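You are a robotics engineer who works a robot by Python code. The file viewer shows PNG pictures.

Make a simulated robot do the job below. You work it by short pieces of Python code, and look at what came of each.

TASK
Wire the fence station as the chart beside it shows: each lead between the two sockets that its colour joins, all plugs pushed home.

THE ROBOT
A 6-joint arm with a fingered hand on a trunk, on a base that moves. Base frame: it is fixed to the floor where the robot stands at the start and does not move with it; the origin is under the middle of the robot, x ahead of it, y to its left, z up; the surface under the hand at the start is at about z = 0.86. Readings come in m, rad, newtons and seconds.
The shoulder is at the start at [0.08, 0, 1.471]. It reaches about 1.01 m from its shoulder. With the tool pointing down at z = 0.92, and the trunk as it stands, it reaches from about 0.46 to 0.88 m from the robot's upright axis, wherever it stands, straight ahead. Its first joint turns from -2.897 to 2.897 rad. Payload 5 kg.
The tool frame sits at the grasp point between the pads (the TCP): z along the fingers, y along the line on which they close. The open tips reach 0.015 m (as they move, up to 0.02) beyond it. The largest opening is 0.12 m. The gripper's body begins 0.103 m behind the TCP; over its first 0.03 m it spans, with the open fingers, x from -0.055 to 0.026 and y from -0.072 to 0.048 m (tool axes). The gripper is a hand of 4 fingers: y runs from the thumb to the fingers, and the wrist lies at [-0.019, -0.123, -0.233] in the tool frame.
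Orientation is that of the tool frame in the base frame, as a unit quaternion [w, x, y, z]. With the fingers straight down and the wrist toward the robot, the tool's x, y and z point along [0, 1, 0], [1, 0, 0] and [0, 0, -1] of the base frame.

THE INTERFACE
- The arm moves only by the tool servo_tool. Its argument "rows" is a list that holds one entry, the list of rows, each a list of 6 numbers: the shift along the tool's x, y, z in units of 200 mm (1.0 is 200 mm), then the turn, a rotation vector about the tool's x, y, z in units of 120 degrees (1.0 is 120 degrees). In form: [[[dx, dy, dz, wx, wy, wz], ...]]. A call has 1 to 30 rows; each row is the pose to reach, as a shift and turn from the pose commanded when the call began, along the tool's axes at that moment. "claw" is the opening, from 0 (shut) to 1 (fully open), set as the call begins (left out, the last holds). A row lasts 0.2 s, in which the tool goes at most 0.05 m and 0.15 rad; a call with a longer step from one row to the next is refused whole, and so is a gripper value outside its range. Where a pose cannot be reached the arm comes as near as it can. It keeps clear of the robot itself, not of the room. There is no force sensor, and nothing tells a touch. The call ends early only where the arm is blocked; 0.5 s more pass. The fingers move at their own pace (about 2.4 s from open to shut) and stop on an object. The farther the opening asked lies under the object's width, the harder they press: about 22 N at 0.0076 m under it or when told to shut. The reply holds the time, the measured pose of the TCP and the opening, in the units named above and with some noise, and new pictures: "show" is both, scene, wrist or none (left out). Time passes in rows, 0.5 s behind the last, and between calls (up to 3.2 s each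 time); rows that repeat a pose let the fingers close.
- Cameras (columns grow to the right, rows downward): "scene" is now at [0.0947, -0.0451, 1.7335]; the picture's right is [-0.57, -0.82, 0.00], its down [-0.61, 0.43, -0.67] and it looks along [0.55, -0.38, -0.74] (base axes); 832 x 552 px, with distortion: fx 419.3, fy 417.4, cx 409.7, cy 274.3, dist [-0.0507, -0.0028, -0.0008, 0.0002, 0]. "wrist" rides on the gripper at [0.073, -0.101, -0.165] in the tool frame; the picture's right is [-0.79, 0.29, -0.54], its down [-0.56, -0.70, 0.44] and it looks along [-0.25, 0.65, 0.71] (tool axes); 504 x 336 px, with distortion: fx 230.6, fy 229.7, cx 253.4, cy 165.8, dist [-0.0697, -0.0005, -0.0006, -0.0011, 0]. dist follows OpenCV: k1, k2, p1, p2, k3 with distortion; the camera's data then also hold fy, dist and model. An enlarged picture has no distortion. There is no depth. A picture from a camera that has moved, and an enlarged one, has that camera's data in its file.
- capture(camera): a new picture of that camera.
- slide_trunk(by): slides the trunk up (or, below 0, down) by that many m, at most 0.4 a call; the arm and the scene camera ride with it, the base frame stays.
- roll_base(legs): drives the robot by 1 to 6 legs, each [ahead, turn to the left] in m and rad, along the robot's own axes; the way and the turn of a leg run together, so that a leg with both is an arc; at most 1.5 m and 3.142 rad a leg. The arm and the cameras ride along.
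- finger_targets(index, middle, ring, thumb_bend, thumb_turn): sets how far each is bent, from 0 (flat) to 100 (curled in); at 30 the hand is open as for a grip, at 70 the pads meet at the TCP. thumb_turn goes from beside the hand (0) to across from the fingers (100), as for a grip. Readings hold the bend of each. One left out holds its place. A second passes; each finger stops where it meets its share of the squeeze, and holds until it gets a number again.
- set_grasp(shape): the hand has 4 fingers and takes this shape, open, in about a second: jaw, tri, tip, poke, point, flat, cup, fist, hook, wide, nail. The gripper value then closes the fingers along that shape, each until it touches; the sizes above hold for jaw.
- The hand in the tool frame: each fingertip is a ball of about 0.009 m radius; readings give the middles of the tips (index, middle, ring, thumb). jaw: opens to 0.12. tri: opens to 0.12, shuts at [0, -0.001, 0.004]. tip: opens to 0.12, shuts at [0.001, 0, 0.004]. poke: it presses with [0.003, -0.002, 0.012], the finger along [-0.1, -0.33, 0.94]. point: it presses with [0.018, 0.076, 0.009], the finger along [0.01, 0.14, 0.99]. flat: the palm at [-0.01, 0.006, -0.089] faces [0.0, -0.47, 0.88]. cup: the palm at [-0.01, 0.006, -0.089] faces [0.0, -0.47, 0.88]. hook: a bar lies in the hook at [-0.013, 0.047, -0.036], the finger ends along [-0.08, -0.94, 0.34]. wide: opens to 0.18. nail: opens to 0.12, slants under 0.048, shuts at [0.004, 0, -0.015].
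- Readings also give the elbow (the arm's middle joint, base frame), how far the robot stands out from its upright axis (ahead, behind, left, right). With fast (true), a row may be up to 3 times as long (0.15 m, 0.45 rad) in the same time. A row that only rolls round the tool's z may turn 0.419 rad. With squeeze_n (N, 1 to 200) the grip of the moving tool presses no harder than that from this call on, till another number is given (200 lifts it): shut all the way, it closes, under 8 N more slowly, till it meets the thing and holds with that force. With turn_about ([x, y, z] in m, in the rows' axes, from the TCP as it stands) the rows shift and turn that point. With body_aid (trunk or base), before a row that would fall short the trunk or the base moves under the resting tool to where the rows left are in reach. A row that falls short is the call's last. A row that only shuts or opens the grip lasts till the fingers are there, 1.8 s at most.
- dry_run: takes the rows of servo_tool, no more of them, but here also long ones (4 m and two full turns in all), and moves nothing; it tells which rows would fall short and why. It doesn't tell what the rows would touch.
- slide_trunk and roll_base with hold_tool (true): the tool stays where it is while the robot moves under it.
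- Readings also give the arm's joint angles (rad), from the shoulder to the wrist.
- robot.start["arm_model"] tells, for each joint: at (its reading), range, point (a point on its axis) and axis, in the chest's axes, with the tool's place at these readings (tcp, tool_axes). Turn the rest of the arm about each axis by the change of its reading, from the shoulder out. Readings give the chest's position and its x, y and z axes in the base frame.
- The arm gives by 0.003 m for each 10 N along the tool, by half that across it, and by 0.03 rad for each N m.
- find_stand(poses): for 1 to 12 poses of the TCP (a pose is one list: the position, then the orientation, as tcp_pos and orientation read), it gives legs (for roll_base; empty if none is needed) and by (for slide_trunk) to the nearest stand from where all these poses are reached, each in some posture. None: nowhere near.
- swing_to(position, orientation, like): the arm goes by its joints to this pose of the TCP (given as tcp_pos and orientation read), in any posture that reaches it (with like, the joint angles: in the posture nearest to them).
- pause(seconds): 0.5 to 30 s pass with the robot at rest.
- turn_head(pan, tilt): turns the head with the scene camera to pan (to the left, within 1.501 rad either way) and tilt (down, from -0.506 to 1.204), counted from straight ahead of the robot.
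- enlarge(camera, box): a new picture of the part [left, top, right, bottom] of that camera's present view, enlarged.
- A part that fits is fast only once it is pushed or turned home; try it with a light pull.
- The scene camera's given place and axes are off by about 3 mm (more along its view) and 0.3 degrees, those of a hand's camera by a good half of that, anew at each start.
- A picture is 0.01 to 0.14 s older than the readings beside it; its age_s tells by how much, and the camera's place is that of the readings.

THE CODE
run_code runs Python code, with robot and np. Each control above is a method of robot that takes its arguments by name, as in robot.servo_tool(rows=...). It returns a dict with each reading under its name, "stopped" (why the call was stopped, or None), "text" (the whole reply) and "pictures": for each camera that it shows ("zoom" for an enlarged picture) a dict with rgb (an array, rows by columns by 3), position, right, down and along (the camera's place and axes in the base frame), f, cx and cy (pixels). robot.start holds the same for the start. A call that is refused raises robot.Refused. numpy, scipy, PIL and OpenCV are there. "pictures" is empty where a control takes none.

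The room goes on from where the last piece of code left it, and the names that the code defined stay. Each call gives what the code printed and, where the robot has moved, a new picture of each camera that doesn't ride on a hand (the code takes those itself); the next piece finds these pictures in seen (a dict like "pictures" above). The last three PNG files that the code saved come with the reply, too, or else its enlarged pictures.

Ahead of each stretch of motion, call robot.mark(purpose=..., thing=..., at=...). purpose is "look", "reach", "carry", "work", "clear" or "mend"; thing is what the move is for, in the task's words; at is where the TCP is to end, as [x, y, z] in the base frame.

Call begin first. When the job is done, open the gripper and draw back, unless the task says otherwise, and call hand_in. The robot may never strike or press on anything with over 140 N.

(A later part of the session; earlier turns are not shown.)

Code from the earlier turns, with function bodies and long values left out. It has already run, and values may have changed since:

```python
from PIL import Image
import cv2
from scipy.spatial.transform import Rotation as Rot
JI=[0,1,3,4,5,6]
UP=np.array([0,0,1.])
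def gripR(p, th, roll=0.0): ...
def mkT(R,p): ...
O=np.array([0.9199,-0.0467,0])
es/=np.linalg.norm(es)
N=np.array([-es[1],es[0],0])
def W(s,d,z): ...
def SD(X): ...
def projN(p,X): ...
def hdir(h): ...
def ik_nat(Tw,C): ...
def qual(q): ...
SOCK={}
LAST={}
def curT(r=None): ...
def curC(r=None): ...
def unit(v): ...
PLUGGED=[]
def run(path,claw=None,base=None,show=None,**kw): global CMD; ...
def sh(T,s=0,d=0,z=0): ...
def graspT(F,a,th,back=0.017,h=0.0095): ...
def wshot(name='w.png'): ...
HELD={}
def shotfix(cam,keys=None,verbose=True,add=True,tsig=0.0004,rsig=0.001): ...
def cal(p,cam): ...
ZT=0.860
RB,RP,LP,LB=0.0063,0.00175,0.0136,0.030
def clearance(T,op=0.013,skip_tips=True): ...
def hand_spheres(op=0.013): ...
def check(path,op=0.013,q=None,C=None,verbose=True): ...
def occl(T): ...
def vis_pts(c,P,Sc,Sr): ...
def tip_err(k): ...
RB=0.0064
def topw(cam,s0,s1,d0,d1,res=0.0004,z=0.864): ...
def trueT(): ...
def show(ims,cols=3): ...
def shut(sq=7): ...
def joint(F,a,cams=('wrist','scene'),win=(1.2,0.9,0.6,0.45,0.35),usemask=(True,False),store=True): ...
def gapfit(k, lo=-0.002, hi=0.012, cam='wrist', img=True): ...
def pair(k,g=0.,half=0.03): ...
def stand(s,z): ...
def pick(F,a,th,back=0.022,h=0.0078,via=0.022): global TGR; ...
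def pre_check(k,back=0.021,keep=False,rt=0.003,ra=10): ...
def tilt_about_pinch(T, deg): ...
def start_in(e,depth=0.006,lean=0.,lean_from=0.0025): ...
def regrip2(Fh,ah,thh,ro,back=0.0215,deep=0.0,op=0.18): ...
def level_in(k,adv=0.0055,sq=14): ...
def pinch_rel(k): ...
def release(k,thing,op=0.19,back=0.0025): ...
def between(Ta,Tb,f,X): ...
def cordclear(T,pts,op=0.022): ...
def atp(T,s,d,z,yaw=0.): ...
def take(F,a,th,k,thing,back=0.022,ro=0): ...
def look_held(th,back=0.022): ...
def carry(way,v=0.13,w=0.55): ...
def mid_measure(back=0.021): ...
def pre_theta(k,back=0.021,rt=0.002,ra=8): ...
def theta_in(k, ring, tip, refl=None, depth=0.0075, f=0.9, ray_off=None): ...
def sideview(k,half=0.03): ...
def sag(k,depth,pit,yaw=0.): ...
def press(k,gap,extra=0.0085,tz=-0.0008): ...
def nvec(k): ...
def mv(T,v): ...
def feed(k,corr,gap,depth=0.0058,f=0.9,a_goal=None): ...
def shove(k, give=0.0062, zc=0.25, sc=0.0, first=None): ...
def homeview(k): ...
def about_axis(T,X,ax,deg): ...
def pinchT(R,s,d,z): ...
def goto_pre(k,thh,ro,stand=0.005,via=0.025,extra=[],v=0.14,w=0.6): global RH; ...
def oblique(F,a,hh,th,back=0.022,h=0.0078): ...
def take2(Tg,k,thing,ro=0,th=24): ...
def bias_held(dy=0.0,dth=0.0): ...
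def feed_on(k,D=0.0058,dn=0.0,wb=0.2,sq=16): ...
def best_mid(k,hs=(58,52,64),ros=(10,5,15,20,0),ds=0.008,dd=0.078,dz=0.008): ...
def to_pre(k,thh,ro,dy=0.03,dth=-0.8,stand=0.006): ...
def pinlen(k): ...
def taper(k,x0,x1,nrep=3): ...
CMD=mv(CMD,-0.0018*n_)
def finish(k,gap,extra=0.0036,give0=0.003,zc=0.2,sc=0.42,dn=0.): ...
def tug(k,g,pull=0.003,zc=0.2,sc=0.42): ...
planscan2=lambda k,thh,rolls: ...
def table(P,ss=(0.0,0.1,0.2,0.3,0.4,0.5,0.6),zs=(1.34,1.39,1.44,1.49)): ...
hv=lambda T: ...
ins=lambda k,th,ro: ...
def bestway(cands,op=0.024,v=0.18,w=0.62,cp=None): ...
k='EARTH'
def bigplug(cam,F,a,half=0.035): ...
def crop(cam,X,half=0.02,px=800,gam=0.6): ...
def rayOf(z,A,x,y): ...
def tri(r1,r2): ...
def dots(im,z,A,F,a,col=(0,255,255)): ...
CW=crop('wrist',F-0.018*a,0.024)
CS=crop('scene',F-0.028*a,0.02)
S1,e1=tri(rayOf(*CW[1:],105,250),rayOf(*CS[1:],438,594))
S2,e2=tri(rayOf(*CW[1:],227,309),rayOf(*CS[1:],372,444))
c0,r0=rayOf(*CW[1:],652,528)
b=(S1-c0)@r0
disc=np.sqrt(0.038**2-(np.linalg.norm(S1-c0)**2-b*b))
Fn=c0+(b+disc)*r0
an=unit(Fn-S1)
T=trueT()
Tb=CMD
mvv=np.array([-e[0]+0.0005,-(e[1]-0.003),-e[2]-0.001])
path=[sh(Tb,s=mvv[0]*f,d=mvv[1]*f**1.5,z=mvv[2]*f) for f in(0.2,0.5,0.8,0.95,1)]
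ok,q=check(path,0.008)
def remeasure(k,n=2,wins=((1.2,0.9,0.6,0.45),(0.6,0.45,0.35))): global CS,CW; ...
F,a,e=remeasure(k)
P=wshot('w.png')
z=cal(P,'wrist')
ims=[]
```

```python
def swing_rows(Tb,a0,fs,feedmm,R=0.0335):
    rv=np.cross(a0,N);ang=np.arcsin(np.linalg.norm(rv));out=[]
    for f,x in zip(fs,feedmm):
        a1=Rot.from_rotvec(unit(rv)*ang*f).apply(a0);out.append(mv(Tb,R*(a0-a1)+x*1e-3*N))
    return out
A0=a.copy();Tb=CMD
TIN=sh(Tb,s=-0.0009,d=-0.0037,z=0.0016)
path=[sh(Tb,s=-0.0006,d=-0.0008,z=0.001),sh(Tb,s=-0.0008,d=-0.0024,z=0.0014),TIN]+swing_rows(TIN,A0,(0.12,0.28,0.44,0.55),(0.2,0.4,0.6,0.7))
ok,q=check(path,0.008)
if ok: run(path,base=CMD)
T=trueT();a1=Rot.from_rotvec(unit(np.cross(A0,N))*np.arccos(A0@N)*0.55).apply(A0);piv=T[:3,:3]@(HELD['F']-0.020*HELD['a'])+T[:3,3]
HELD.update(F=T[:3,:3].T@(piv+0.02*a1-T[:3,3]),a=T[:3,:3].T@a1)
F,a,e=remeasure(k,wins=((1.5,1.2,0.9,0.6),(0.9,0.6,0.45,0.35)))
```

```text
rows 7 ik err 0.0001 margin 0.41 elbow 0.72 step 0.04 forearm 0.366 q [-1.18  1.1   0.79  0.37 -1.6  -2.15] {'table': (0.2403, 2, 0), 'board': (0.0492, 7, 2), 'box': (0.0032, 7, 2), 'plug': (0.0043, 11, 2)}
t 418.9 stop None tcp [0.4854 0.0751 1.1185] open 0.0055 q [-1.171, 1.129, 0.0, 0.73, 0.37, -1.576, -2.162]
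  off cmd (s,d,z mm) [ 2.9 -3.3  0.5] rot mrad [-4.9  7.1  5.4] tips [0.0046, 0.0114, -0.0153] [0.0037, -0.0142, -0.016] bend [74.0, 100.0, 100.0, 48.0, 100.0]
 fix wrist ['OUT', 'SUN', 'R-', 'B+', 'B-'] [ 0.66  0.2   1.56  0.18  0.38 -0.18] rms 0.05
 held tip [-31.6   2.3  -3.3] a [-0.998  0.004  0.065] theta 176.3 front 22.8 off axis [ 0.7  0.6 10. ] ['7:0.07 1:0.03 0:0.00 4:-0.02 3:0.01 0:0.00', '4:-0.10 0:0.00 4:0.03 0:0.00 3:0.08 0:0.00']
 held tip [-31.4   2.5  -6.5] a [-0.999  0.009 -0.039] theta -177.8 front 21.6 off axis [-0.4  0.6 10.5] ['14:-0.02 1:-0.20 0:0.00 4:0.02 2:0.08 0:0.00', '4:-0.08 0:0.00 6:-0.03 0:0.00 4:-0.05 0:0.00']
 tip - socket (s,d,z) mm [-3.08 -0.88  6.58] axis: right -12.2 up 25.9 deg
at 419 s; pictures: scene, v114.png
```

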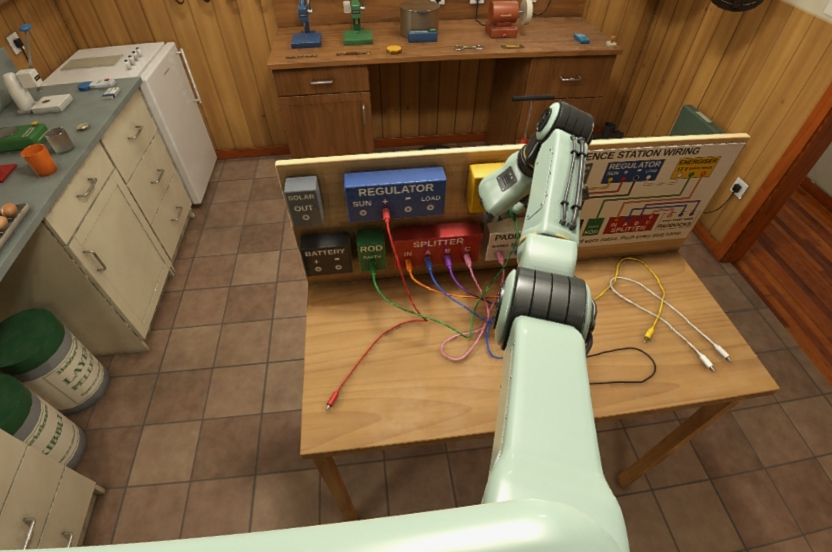

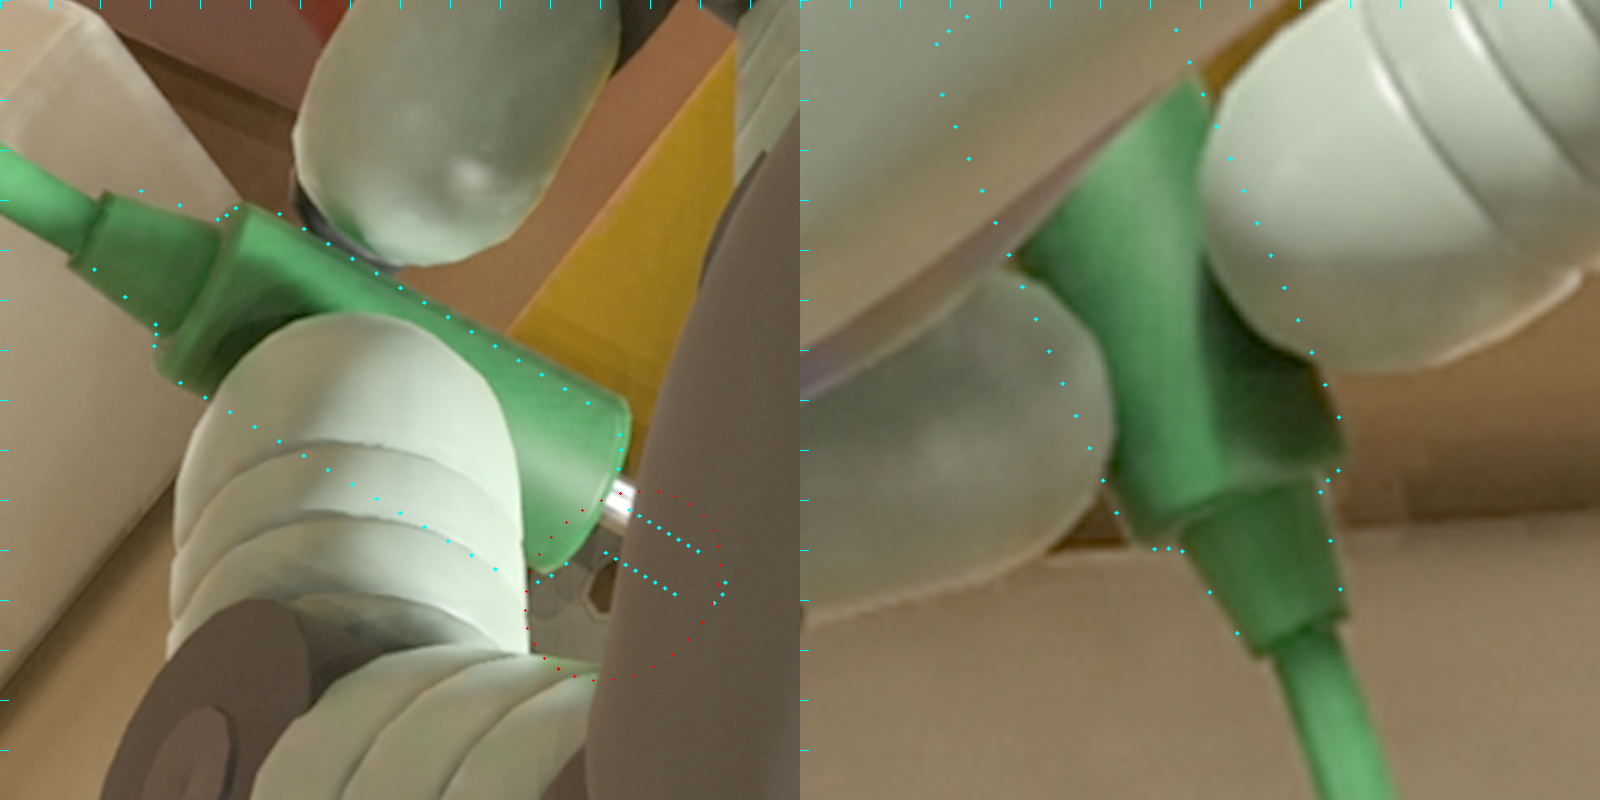

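```python
def hset(tip,a): a=unit(a);HELD.update(F=np.array(tip)*1e-3-LP*a,a=a)
out=[]
for tip,a_ in (([-31.3,3.1,-9.5],[-0.992,0.021,-0.124]),([-30.3,2.2,-11.6],[-0.987,0.014,-0.162]),([-29.6,1.5,-12.6],[-0.985,0.01,-0.17])):
    hset(tip,a_);shotfix('wrist',add=False,tsig=0.001,verbose=False);shotfix('scene',add=False,verbose=False)
    T=trueT();F=T[:3,:3]@HELD['F']+T[:3,3];a=T[:3,:3]@HELD['a']
    for w_ in ((1.0,0.8,0.6,0.45),(0.6,0.45,0.35),(0.5,0.35,0.35)): F,a,ims=joint(F,a,win=w_,usemask=(False,False))
    out.append(tip_err(k))
CW=crop('wrist',F-0.014*a,0.025,px=1000);CS=crop('scene',F-0.024*a,0.02,px=1000)
show([dots(*CW,F,a),dots(*CS,F,a)],2)
```

```text
held tip [-30.5   2.2 -11.5] a [-0.985 -0.001 -0.173] theta -170.0 front 19.8 off axis [-1.8  0.6 10. ] ['17:-0.05 1:0.18 6:-0.04 6:0.01 4:0.09 0:0.00', '6:-0.02 0:0.00 3:0.12 0:0.00 1:-0.04 0:0.00']
 held tip [-30.9   2.7 -10.5] a [-0.989  0.013 -0.148] theta -171.5 front 20.3 off axis [-1.5  0.7 10.1] ['16:-0.02 1:0.15 6:-0.01 6:0.01 4:0.15 0:0.00', '5:-0.02 0:0.00 6:-0.11 0:0.00 3:-0.16 0:0.00']
 held tip [-30.6   2.2 -11.2] a [-0.986  0.001 -0.164] theta -170.6 front 20.0 off axis [-1.7  0.6 10. ] ['17:-0.04 1:0.11 6:-0.04 6:0.01 4:0.09 0:0.00', '6:0.01 0:0.00 3:0.02 0:0.00 1:-0.24 0:0.00']
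 tip - socket (s,d,z) mm [-4.46  2.   10.05] axis: right -14.5 up 31.5 deg
 held tip [-30.7   2.5 -11.1] a [-0.987  0.008 -0.161] theta -170.7 front 20.0 off axis [-1.6  0.6  9.9] ['17:-0.06 1:0.15 6:-0.04 6:0.01 4:0.10 0:0.00', '6:0.02 0:0.00 6:-0.13 0:0.00 2:-0.08 0:0.00']
 held tip [-30.6   2.3 -11.2] a [-0.986  0.001 -0.166] theta -170.5 front 19.9 off axis [-1.7  0.6 10. ] ['16:-0.03 1:0.11 6:-0.04 6:0.01 4:0.08 0:0.00', '5:0.06 0:0.00 3:0.12 0:0.00 0:0.00 0:0.00']
 held tip [-30.9   2.7 -10.6] a [-0.988  0.012 -0.151] theta -171.3 front 20.3 off axis [-1.5  0.7 10.2] ['17:-0.03 1:0.18 6:-0.02 6:0.01 4:0.17 0:0.00', '4:0.05 0:0.00 5:-0.06 0:0.00 3:-0.19 0:0.00']
 tip - socket (s,d,z) mm [-4.71  1.51  9.55] axis: right -14.8 up 30.7 deg
 held tip [-30.7   2.5 -10.9] a [-0.988  0.009 -0.156] theta -171.0 front 20.1 off axis [-1.6  0.6 10. ] ['16:-0.03 1:0.14 6:-0.05 6:-0.00 4:0.06 0:0.00', '6:0.04 0:0.00 5:-0.11 0:0.00 2:-0.18 0:0.00']
 held tip [-30.5   2.2 -11.2] a [-0.987  0.002 -0.163] theta -170.6 front 19.9 off axis [-1.6  0.6  9.9] ['17:-0.04 1:0.11 6:-0.04 6:0.01 4:0.06 0:0.00', '5:0.03 0:0.00 3:0.00 0:0.00 0:0.00 0:0.00']
 held tip [-30.7   2.4 -11.1] a [-0.987  0.004 -0.162] theta -170.7 front 20.1 off axis [-1.6  0.6 10. ] ['17:-0.04 1:0.16 6:-0.03 6:0.01 4:0.11 0:0.00', '6:0.02 0:0.00 5:-0.08 0:0.00 3:-0.15 0:0.00']
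 tip - socket (s,d,z) mm [-4.55  1.89 10.  ] axis: right -14.6 up 31.3 deg
at 419 s; pictures: v115.png
```

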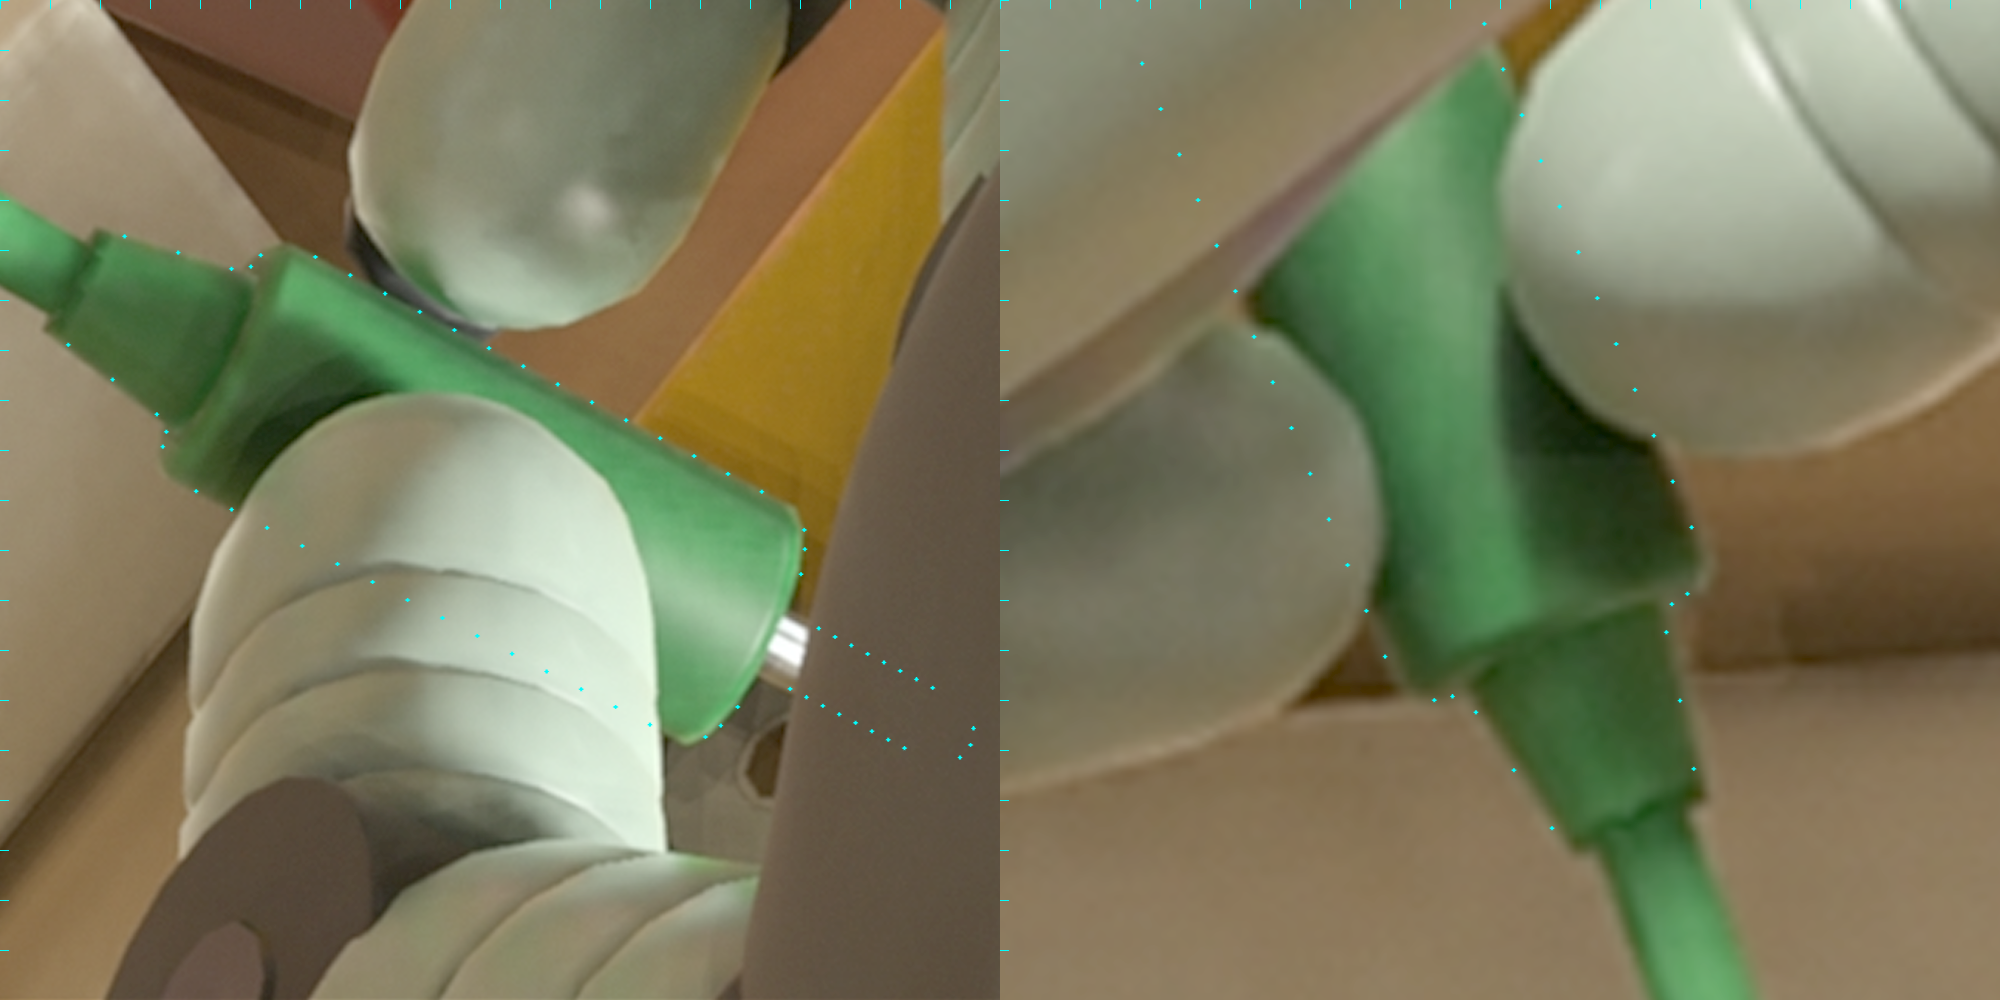

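```python
e=np.mean(out,0);Tb=CMD
robot.mark(purpose='mend',thing='green lead plug into EARTH',at=sh(curT(),s=-e[0],d=-e[1]-0.0027,z=-e[2])[:3,3].tolist())
dx=-e[0]+0.0002;dz=-e[2]-0.0007
path=[sh(Tb,s=dx*0.45,z=dz*0.45),sh(Tb,s=dx*0.9,z=dz*0.9,d=-0.0002),sh(Tb,s=dx,z=dz,d=-0.0008),sh(Tb,s=dx,z=dz,d=-e[1]-0.0008),sh(Tb,s=dx-0.0002,z=dz+0.0004,d=-e[1]-0.0028)]
ok,q=check(path,0.008)
if ok: run(path,base=CMD)
F,a,e=remeasure(k,wins=((1.0,0.8,0.6,0.45),(0.6,0.45,0.35),(0.5,0.35,0.35)))
```

```text
rows 5 ik err 0.0001 margin 0.42 elbow 0.71 step 0.04 forearm 0.366 q [-1.17  1.12  0.71  0.37 -1.55 -2.18] {'table': (0.2394, 2, 2), 'board': (0.0487, 7, 4), 'box': (0.0027, 7, 4), 'plug': (0.0034, 11, 4)}
t 420.4 stop None tcp [0.4911 0.0729 1.1076] open 0.0054 q [-1.166, 1.141, 0.0, 0.672, 0.374, -1.536, -2.189]
  off cmd (s,d,z mm) [ 4.1 -0.9 -0.2] rot mrad [-5.6  0.   3.2] tips [0.0055, 0.0121, -0.0144] [0.0037, -0.0142, -0.016] bend [74.0, 100.0, 100.0, 48.0, 100.0]
 fix wrist ['OUT', 'SUN', 'R-', 'B+', 'B-'] [-0.77 -0.69 -0.49 -0.45  0.57 -0.33] rms 0.03
 held tip [-30.4   2.7 -10.2] a [-0.99   0.014 -0.138] theta -172.1 front 20.4 off axis [-1.4  0.3  9.7] ['16:-0.03 2:0.10 6:0.02 6:0.01 4:0.17 0:0.00', '4:-0.10 0:0.00 6:-0.05 0:0.00 3:-0.14 0:0.00']
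 held tip [-30.5   3.   -9.7] a [-0.992  0.022 -0.127] theta -172.7 front 20.6 off axis [-1.3  0.3  9.8] ['16:-0.04 2:0.06 6:0.04 6:0.03 4:0.21 0:0.00', '3:-0.16 0:0.00 6:-0.05 0:0.00 2:-0.11 0:0.00']
 held tip [-30.2   2.5 -10.6] a [-0.989  0.01  -0.145] theta -171.6 front 20.1 off axis [-1.4  0.2  9.6] ['16:-0.05 2:0.06 6:-0.02 6:0.02 4:0.10 0:0.00', '5:-0.07 0:0.00 6:-0.11 0:0.00 1:-0.30 0:0.00']
 tip - socket (s,d,z) mm [ 0.64  0.4  -1.49] axis: right -14.7 up 30.6 deg
at 420 s; pictures: scene, v116.png
```

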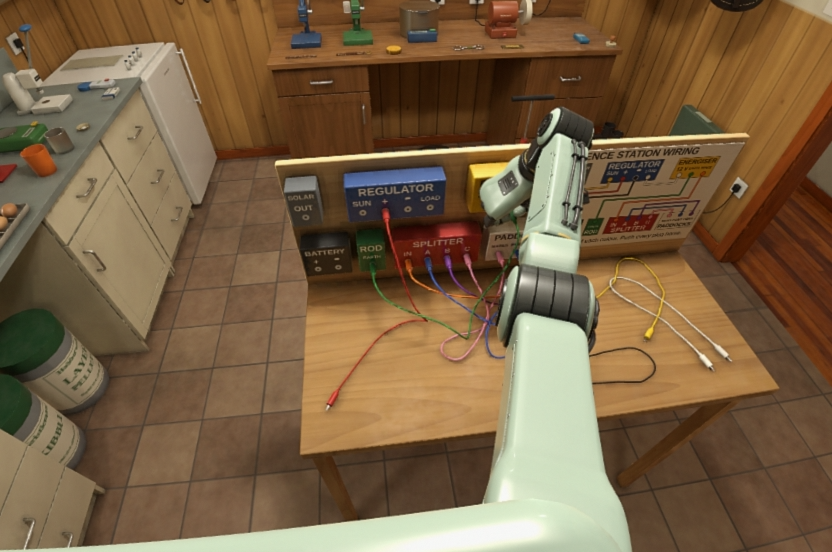

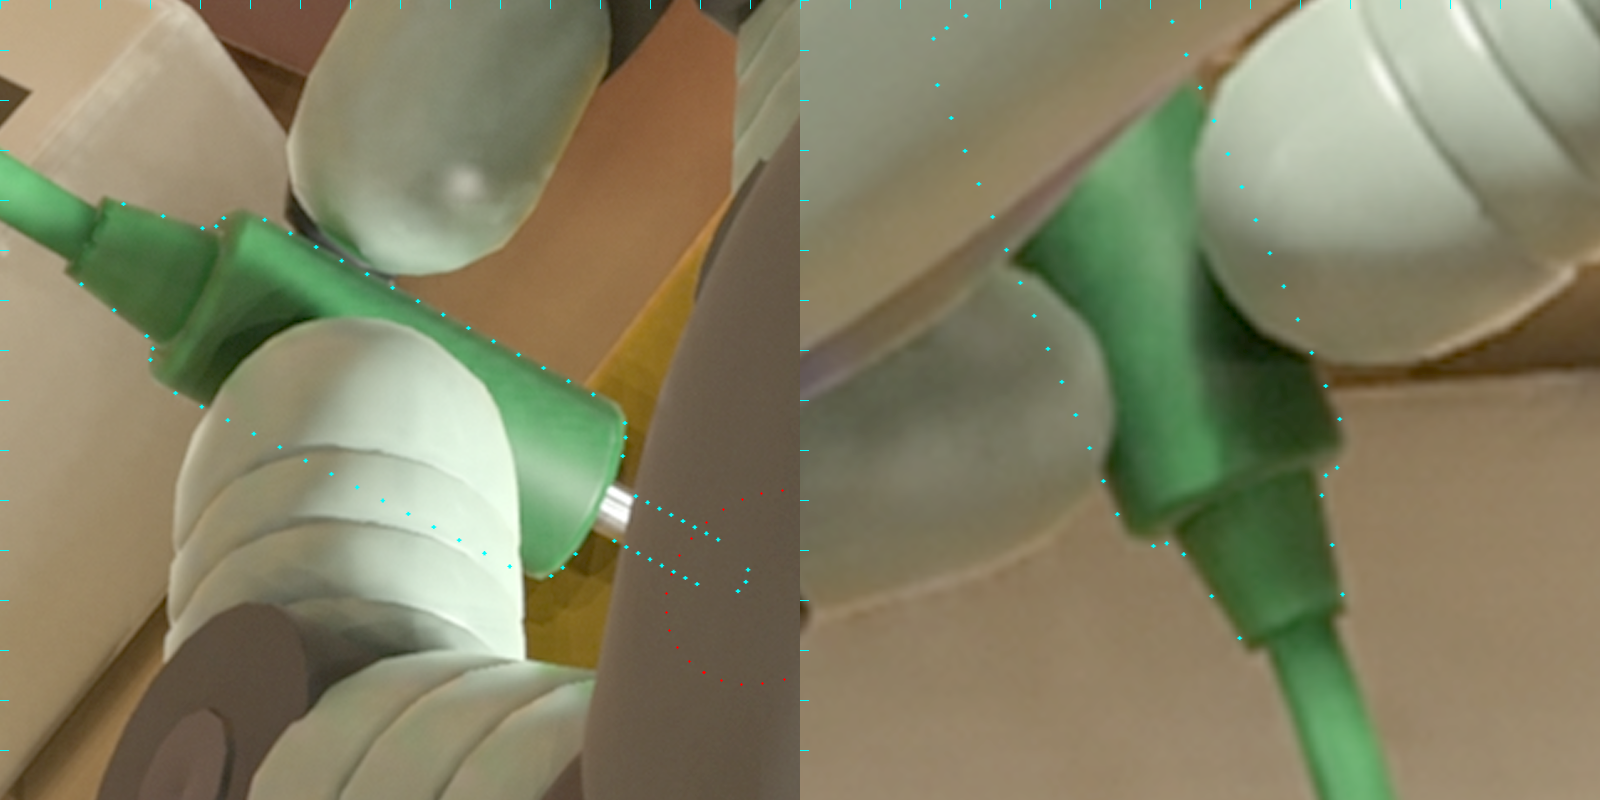

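```python
T=trueT();H=hand_spheres(0.008)
for i,h in enumerate(H): 
    x=SD(T[:3,:3]@h[:3]+T[:3,3])
    if x[1]-h[3]<0.066: print(i,h,np.round(x,4),'front d %.4f'%(x[1]-h[3]))
print(LAST['fingertips'],[np.round(SD(T[:3,:3]@np.array(t)+T[:3,3]),4) for t in LAST['fingertips']])
X=T[:3,:3]@H[7,:3]+T[:3,3]
show([crop('scene',X+0.01*es,0.07,gam=0.7)[0],crop('wrist',X,0.06,gam=0.6)[0]],2)
```

```text
7 [-0.035  0.03  -0.045  0.011] [0.4422 0.0619 1.1464] front d 0.0509
8 [-0.034  0.    -0.047  0.01 ] [0.4687 0.0641 1.1605] front d 0.0541
9 [-0.042  0.032 -0.085  0.017] [0.4236 0.0745 1.1803] front d 0.0575
[[0.0055, 0.0121, -0.0144], [-0.0115, -0.0031, -0.0689], [-0.0329, -0.0056, -0.0763], [0.0037, -0.0142, -0.016]] [array([0.4781, 0.0836, 1.1125]), array([0.4674, 0.0943, 1.1697]), array([0.4626, 0.0789, 1.1857]), array([0.5008, 0.0831, 1.126 ])]
at 420 s; pictures: v117.png
```

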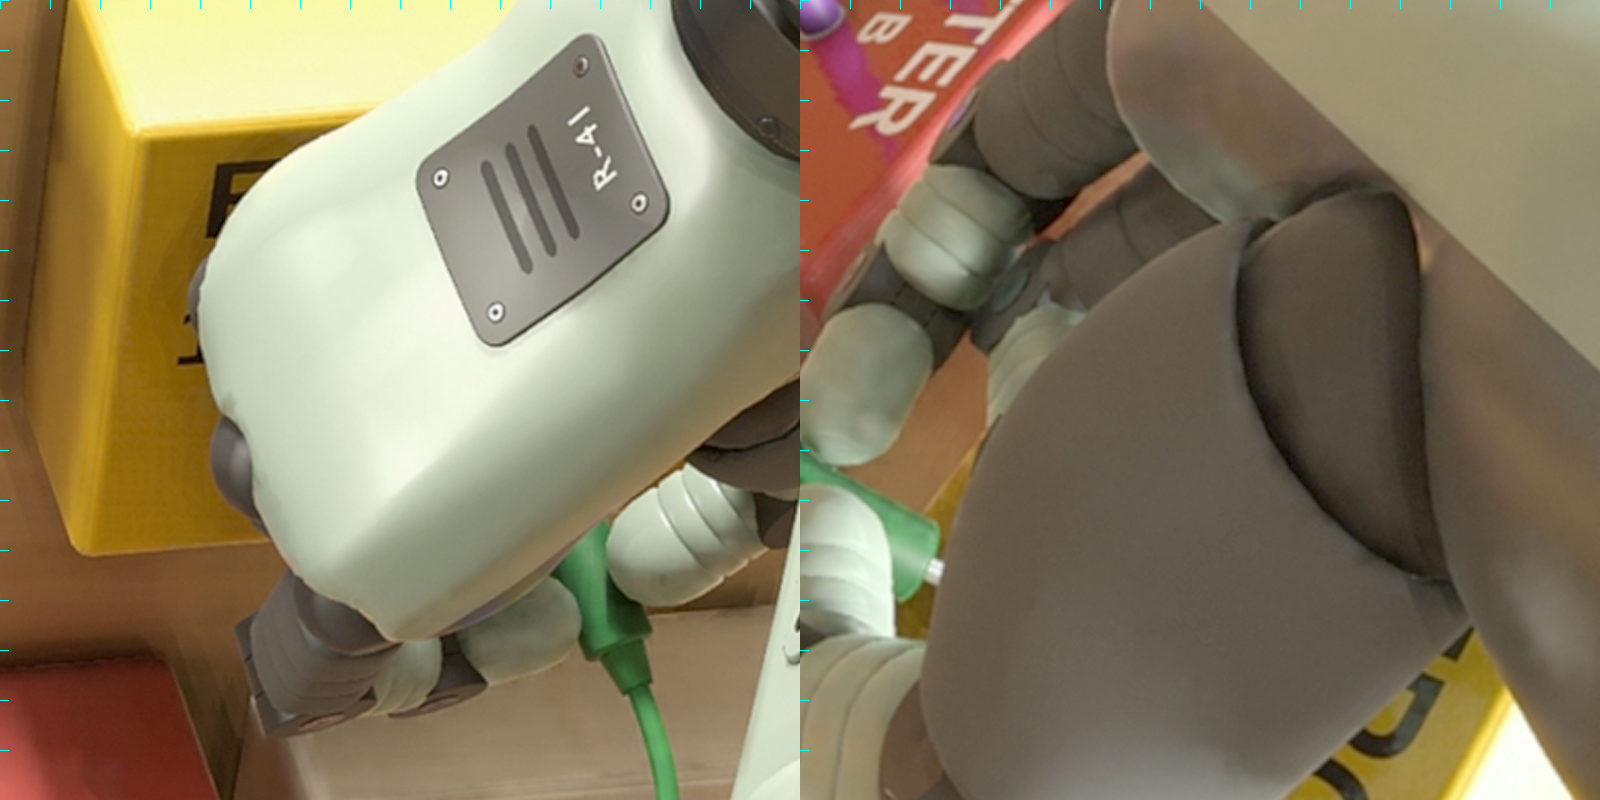

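```python
T=trueT();tipw=T[:3,:3]@(HELD['F']+LP*HELD['a'])+T[:3,3];Tb=CMD;c=tipw+(Tb[:3,3]-T[:3,3])
dR=gripR(N,146,-31)@gripR(N,152,-26).T;rv=Rot.from_matrix(dR).as_rotvec()
def rot_about(T,c,rv): R=Rot.from_rotvec(rv).as_matrix();return mkT(R@T[:3,:3],R@(T[:3,3]-c)+c)
path=[sh(rot_about(Tb,c,rv*f),s=-0.0006*g,z=0.0014*g,d=dd) for f,g,dd in((0.2,0.8,0.0016),(0.6,1,0.0014),(1,1,0.0006),(1,1,-0.0002))]
ok,q=check(path,0.008)
print([clearance(rot_about(T,tipw,rv),0.008)])
if ok: run(path,base=CMD)
F,a,e=remeasure(k,wins=((1.2,0.9,0.6,0.45),(0.6,0.45,0.35),(0.5,0.35,0.35)))
```

```text
rows 4 ik err 0.0000 margin 0.45 elbow 0.76 step 0.09 forearm 0.337 q [-1.18  1.03  0.9   0.34 -1.54 -2.24] {'table': (0.2362, 2, 2), 'board': (0.051, 7, 0), 'box': (0.005, 7, 0), 'plug': (0.0044, 11, 3)}
[{'table': (0.2359, 2), 'board': (0.0503, 7), 'box': (0.0043, 7), 'plug': (-0.0006, 11)}]
t 421.7 stop None tcp [0.4927 0.0686 1.1083] open 0.0054 q [-1.175, 1.035, 0.0, 0.874, 0.344, -1.531, -2.246]
  off cmd (s,d,z mm) [ 3.5 -2.4 -0.2] rot mrad [-0.  -0.7  0.3] tips [0.0045, 0.0112, -0.014] [0.0028, -0.0152, -0.0164] bend [74.0, 100.0, 100.0, 48.0, 100.0]
 fix wrist ['OUT', 'R-', 'B+', 'B-'] [ 0.1  -0.92  0.61 -0.47  0.12  0.75] rms 0.03
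 held tip [-29.8   3.2  -9.3] a [-0.993  0.021 -0.117] theta -173.3 front 19.0 off axis [-1.1  1.5  9.7] ['16:-0.01 3:0.01 6:-0.03 6:0.04 4:0.13 0:0.00', '3:-0.12 0:0.00 5:0.00 0:0.00 4:-0.04 0:0.00']
 held tip [-29.7   2.8  -9.8] a [-0.992  0.015 -0.127] theta -172.7 front 18.8 off axis [-1.2  1.3  9.5] ['16:-0.00 3:0.01 6:-0.05 6:0.02 4:0.13 0:0.00', '2:-0.18 0:0.00 6:-0.02 0:0.00 4:-0.07 0:0.00']
 held tip [-29.7   2.8 -10. ] a [-0.99   0.012 -0.138] theta -172.0 front 18.7 off axis [-1.3  1.4  9.7] ['16:-0.03 3:0.02 6:-0.05 6:0.03 4:0.11 0:0.00', '2:-0.10 0:0.00 6:-0.06 0:0.00 4:-0.03 0:0.00']
 tip - socket (s,d,z) mm [-0.82 -2.06  0.16] axis: right -19.8 up 32.8 deg
at 422 s; pictures: scene, v118.png
```

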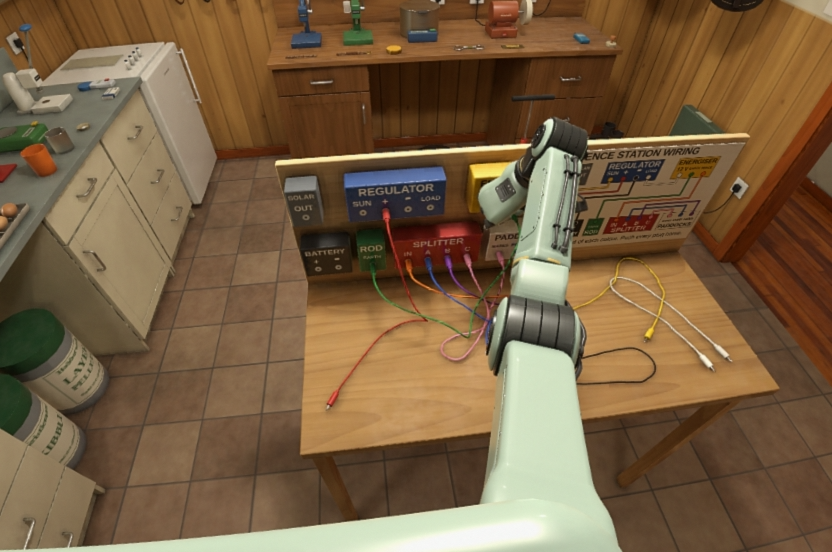

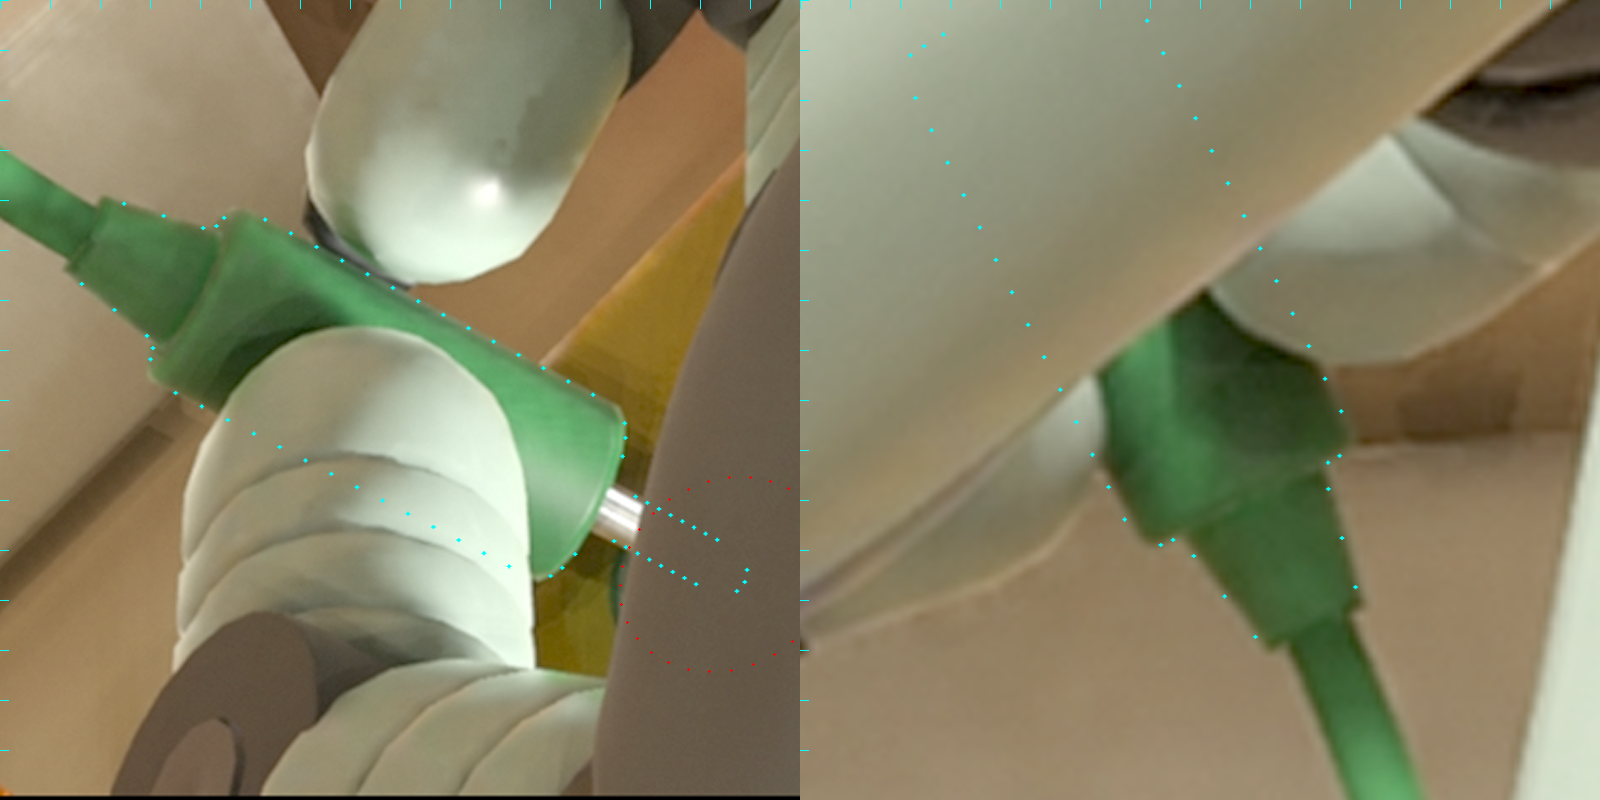

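```python
A0=a.copy();TIN=CMD
robot.mark(purpose='work',thing='green lead plug into EARTH',at=swing_rows(curT(),A0,(0.9,),(2,),R=0.0323)[0][:3,3].tolist())
path=swing_rows(TIN,A0,(0.1,0.25,0.42,0.58,0.68),(0.3,0.5,0.7,0.9,1.0),R=0.0323)
ok,q=check(path,0.008)
if ok: run(path,base=CMD)
T=trueT();a1=Rot.from_rotvec(unit(np.cross(A0,N))*np.arccos(A0@N)*0.68).apply(A0);piv=T[:3,:3]@(HELD['F']-0.019*HELD['a'])+T[:3,3]
HELD.update(F=T[:3,:3].T@(piv+0.019*a1-T[:3,3]),a=T[:3,:3].T@a1)
F,a,e=remeasure(k,wins=((1.5,1.2,0.9,0.6),(0.9,0.6,0.45,0.35)))
```

```text
rows 5 ik err 0.0000 margin 0.41 elbow 0.91 step 0.04 forearm 0.330 q [-1.19  1.    0.98  0.34 -1.59 -2.21] {'table': (0.2377, 2, 0), 'board': (0.0531, 7, 0), 'box': (0.0071, 7, 0), 'plug': (0.0064, 11, 0)}
t 423.0 stop None tcp [0.4863 0.076  1.1204] open 0.0052 q [-1.18, 1.018, 0.0, 0.949, 0.34, -1.585, -2.22]
  off cmd (s,d,z mm) [ 4.3 -1.4 -0.2] rot mrad [-1.3  1.8  2.1] tips [0.0045, 0.0112, -0.014] [0.0028, -0.0152, -0.0164] bend [74.0, 99.0, 100.0, 48.0, 100.0]
 fix wrist ['OUT', 'SUN', 'R-', 'B+', 'B-'] [-1.2  -0.11  0.44 -0.64  0.97 -0.43] rms 0.03
 held tip [-29.2   4.7   8.7] a [-0.921  0.034  0.387] theta 157.2 front 26.1 off axis [3.7 2.3 8.5] ['7:-0.02 5:0.10 1:0.20 0:0.00 1:0.01 3:0.04', '1:0.03 0:0.00 1:-0.08 0:0.00 1:0.19 0:0.00']
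 held tip [-30.8   6.3  11.4] a [-0.912  0.053  0.408] theta 155.9 front 29.0 off axis [4.3 3.  9.3] ['7:-0.05 5:0.13 1:0.24 0:0.00 1:0.01 3:0.05', '1:-0.03 0:0.00 2:-0.21 0:0.00 0:0.00 0:0.00']
 tip - socket (s,d,z) mm [-1.32 -8.74 -4.62] axis: right -7.1 up 7.1 deg
at 423 s; pictures: scene, v119.png
```

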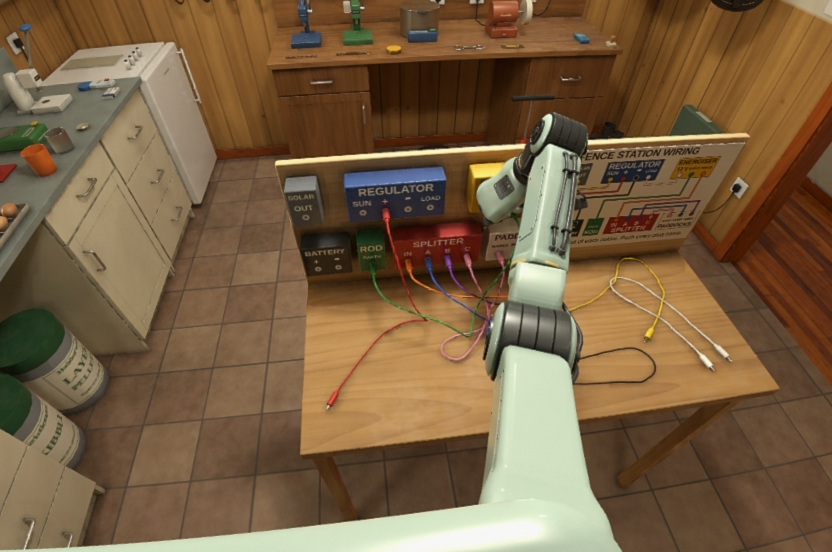

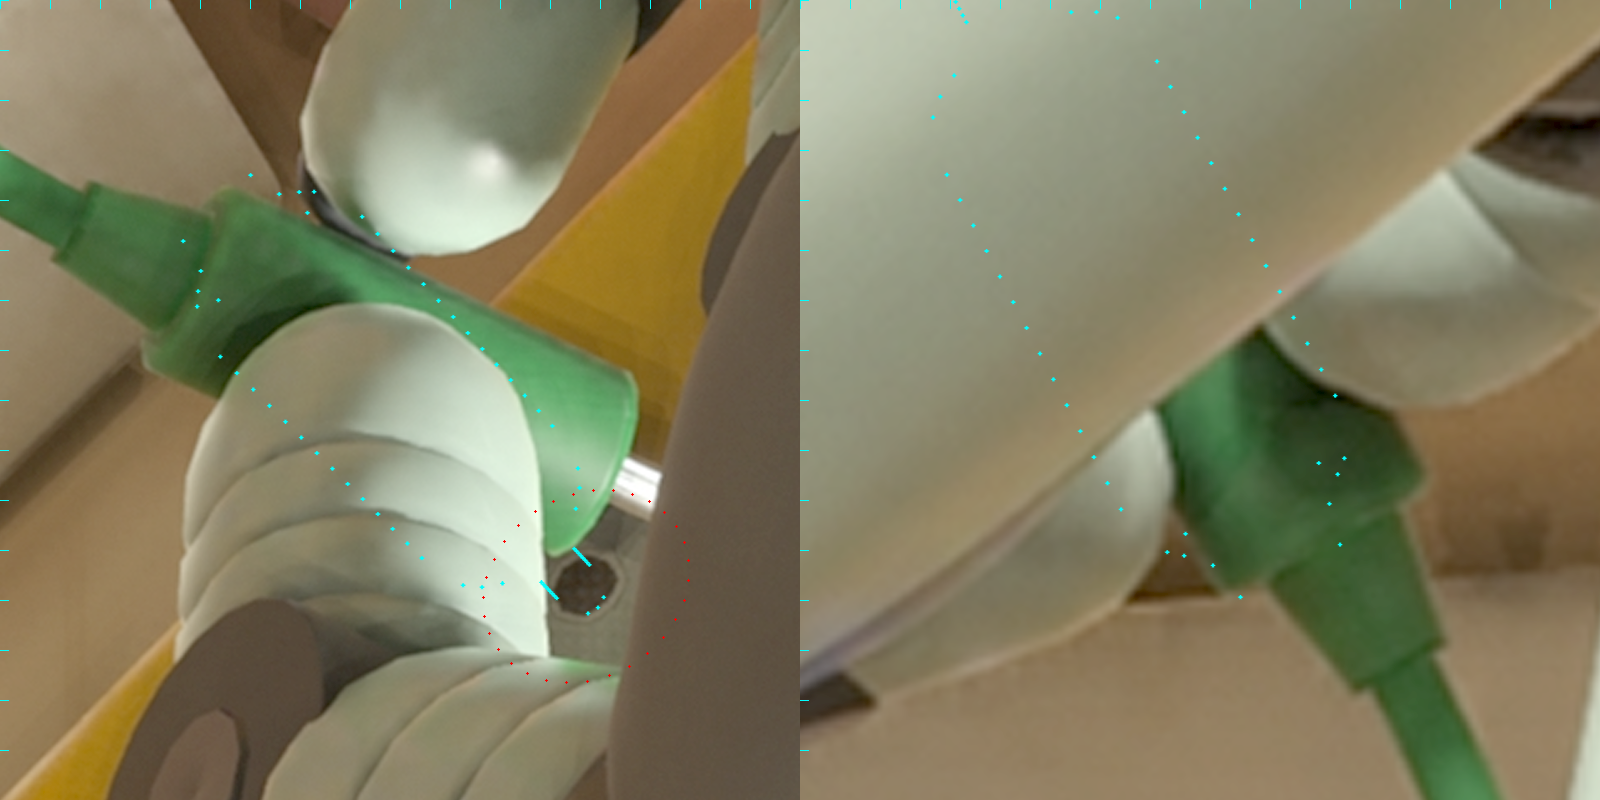

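```python
hset([-29.7,2.8,-10.0],[-0.99,0.012,-0.138])
F,a,e=remeasure(k,wins=((1.2,0.9,0.6,0.45),(0.6,0.45,0.35)))
def layT(s,d,h,thh,zc=0.0008):
    R=gripR(hdir(h),thh,0) if thh<=180 else gripR(hdir(h),180-1e-6,0)@Rot.from_rotvec([0,np.radians(thh-180),0]).as_matrix()
    mid=HELD['F']-0.019*HELD['a'];return mkT(R,W(s,d,ZT+RB+zc)-R@mid)
T=layT(.22,.33,30,186);print('axis',np.round(SD(T[:3,:3]@HELD['a']+O),3))
for s,d in((.22,.33),(.26,.35),(.30,.36)):
    print(s,d,['%d: %.2f/%.2f'%(h,qual(ik_nat(layT(s,d,h,184),curC())),qual(ik_nat(graspT(W(s,d,ZT),hdir(h),24),curC()))) for h in(0,15,30,45,60)])
```

```text
fix wrist ['OUT', 'SUN', 'R-', 'B+', 'B-'] [-1.19 -0.11  0.44 -0.64  0.97 -0.43] rms 0.03
 held tip [-29.5   3.9 -10.9] a [-0.986  0.056 -0.158] theta -170.9 front 18.5 off axis [-1.4  1.   9.4] ['16:-0.03 2:0.24 6:-0.06 6:-0.01 4:0.09 0:0.00', '3:-0.05 0:0.00 4:0.04 0:0.00 4:-0.13 0:0.00']
 held tip [-29.4   3.7 -11.3] a [-0.984  0.052 -0.171] theta -170.1 front 18.3 off axis [-1.6  1.   9.4] ['17:-0.00 3:0.07 6:-0.10 6:-0.02 4:0.05 0:0.00', '4:0.02 0:0.00 3:0.09 0:0.00 3:-0.07 0:0.00']
 tip - socket (s,d,z) mm [-8.47  5.16 12.13] axis: right -22.4 up 32.7 deg
axis [-0.543 -0.837  0.067]
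0.22 0.33 ['0: 0.16/0.43', '15: 0.08/0.64', '30: 0.01/0.71', '45: -1.00/0.68', '60: -1.00/0.71']
0.26 0.35 ['0: 0.10/0.48', '15: 0.02/0.69', '30: -1.00/0.65', '45: -1.00/0.64', '60: -1.00/0.68']
0.3 0.36 ['0: 0.06/0.55', '15: -1.00/0.67', '30: -1.00/0.63', '45: -1.00/0.64', '60: -1.00/0.69']
at 423 s; pictures: v120.png
```

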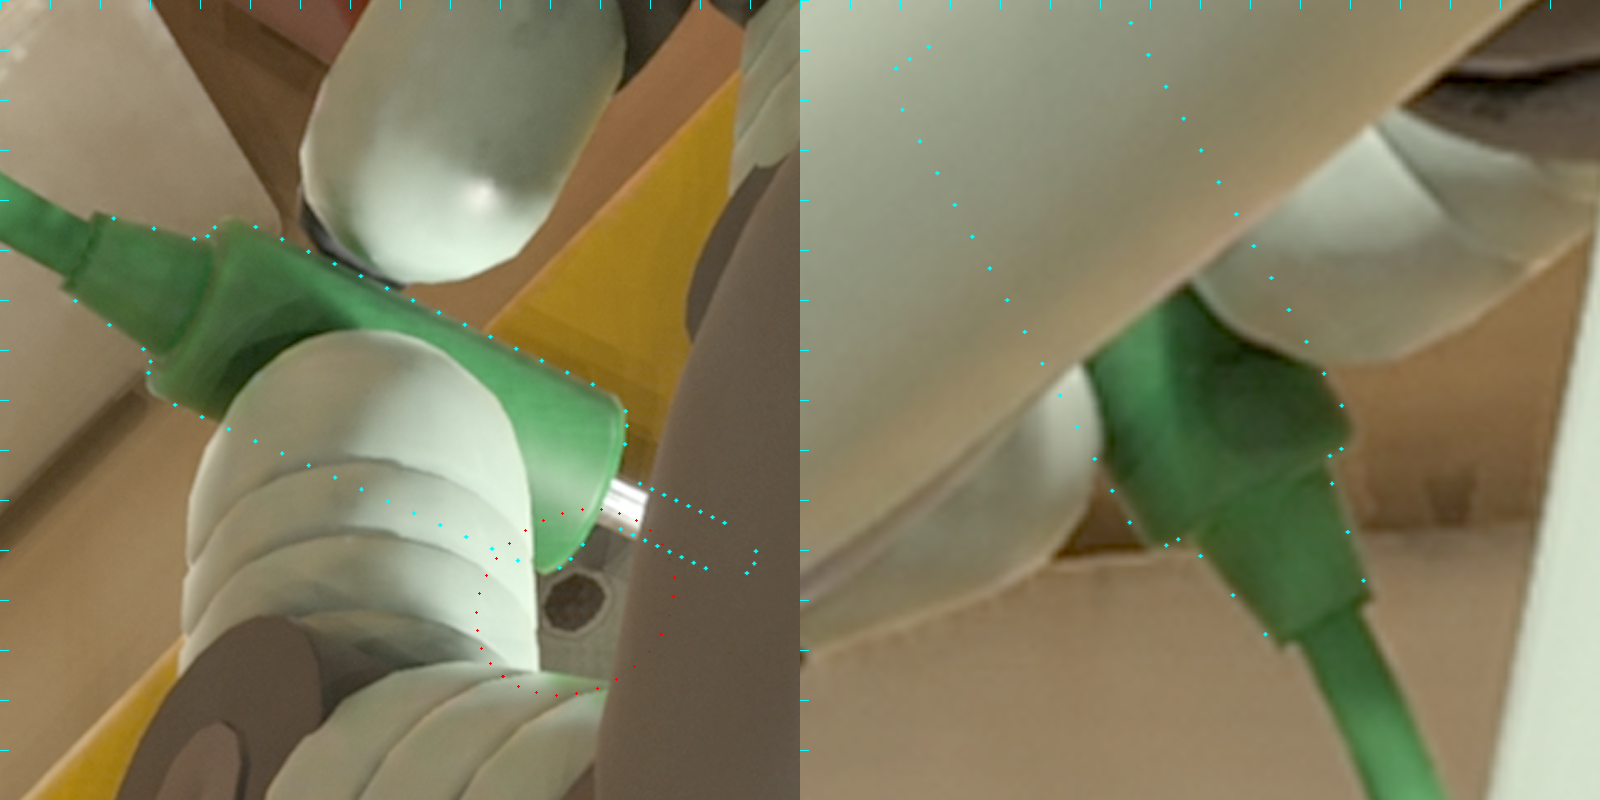

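```python
for thh in (184,172,162):
  for s,d in((.19,.31),(.22,.33),(.25,.33)):
    print(thh,s,d,['%d: %.2f'%(h,qual(ik_nat(layT(s,d,h,thh),curC()))) for h in(-15,0,15,30,45)], np.round(ik_nat(layT(s,d,0,thh),curC())[JI],2))
print([ (j['range']) for j in robot.start['arm_model']['joints']] if 'joints' in robot.start['arm_model'] else robot.start['arm_model'].keys())
Image.fromarray(topw('scene',0.0,0.55,0.03,0.45,res=0.0006)).save('t.png')
```

```text
184 0.19 0.31 ['-15: 0.32', '0: 0.22', '15: 0.14', '30: 0.08', '45: 0.05'] [-1.41  0.49  1.16  0.64 -1.79 -1.61]
184 0.22 0.33 ['-15: 0.26', '0: 0.16', '15: 0.08', '30: 0.01', '45: -1.00'] [-1.35  0.45  1.22  0.64 -1.85 -1.65]
184 0.25 0.33 ['-15: 0.24', '0: 0.14', '15: 0.06', '30: 0.00', '45: -1.00'] [-1.3   0.48  1.19  0.63 -1.86 -1.7 ]
172 0.19 0.31 ['-15: 0.43', '0: 0.31', '15: 0.19', '30: 0.10', '45: 0.03'] [-1.39  0.36  1.38  0.67 -1.7  -1.7 ]
172 0.22 0.33 ['-15: 0.38', '0: 0.25', '15: 0.14', '30: 0.04', '45: -1.00'] [-1.33  0.33  1.43  0.67 -1.75 -1.73]
172 0.25 0.33 ['-15: 0.35', '0: 0.23', '15: 0.12', '30: 0.03', '45: -1.00'] [-1.27  0.35  1.4   0.67 -1.78 -1.79]
162 0.19 0.31 ['-15: 0.56', '0: 0.41', '15: 0.27', '30: 0.15', '45: 0.05'] [-1.38  0.26  1.51  0.69 -1.6  -1.79]
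162 0.22 0.33 ['-15: 0.50', '0: 0.35', '15: 0.22', '30: 0.10', '45: -1.00'] [-1.31  0.23  1.55  0.7  -1.65 -1.83]
162 0.25 0.33 ['-15: 0.47', '0: 0.32', '15: 0.19', '30: 0.07', '45: -1.00'] [-1.25  0.25  1.52  0.71 -1.68 -1.88]
dict_keys(['at', 'range', 'point', 'axis', 'slides', 'tcp', 'tool_axes'])
at 423 s; pictures: t.png
```

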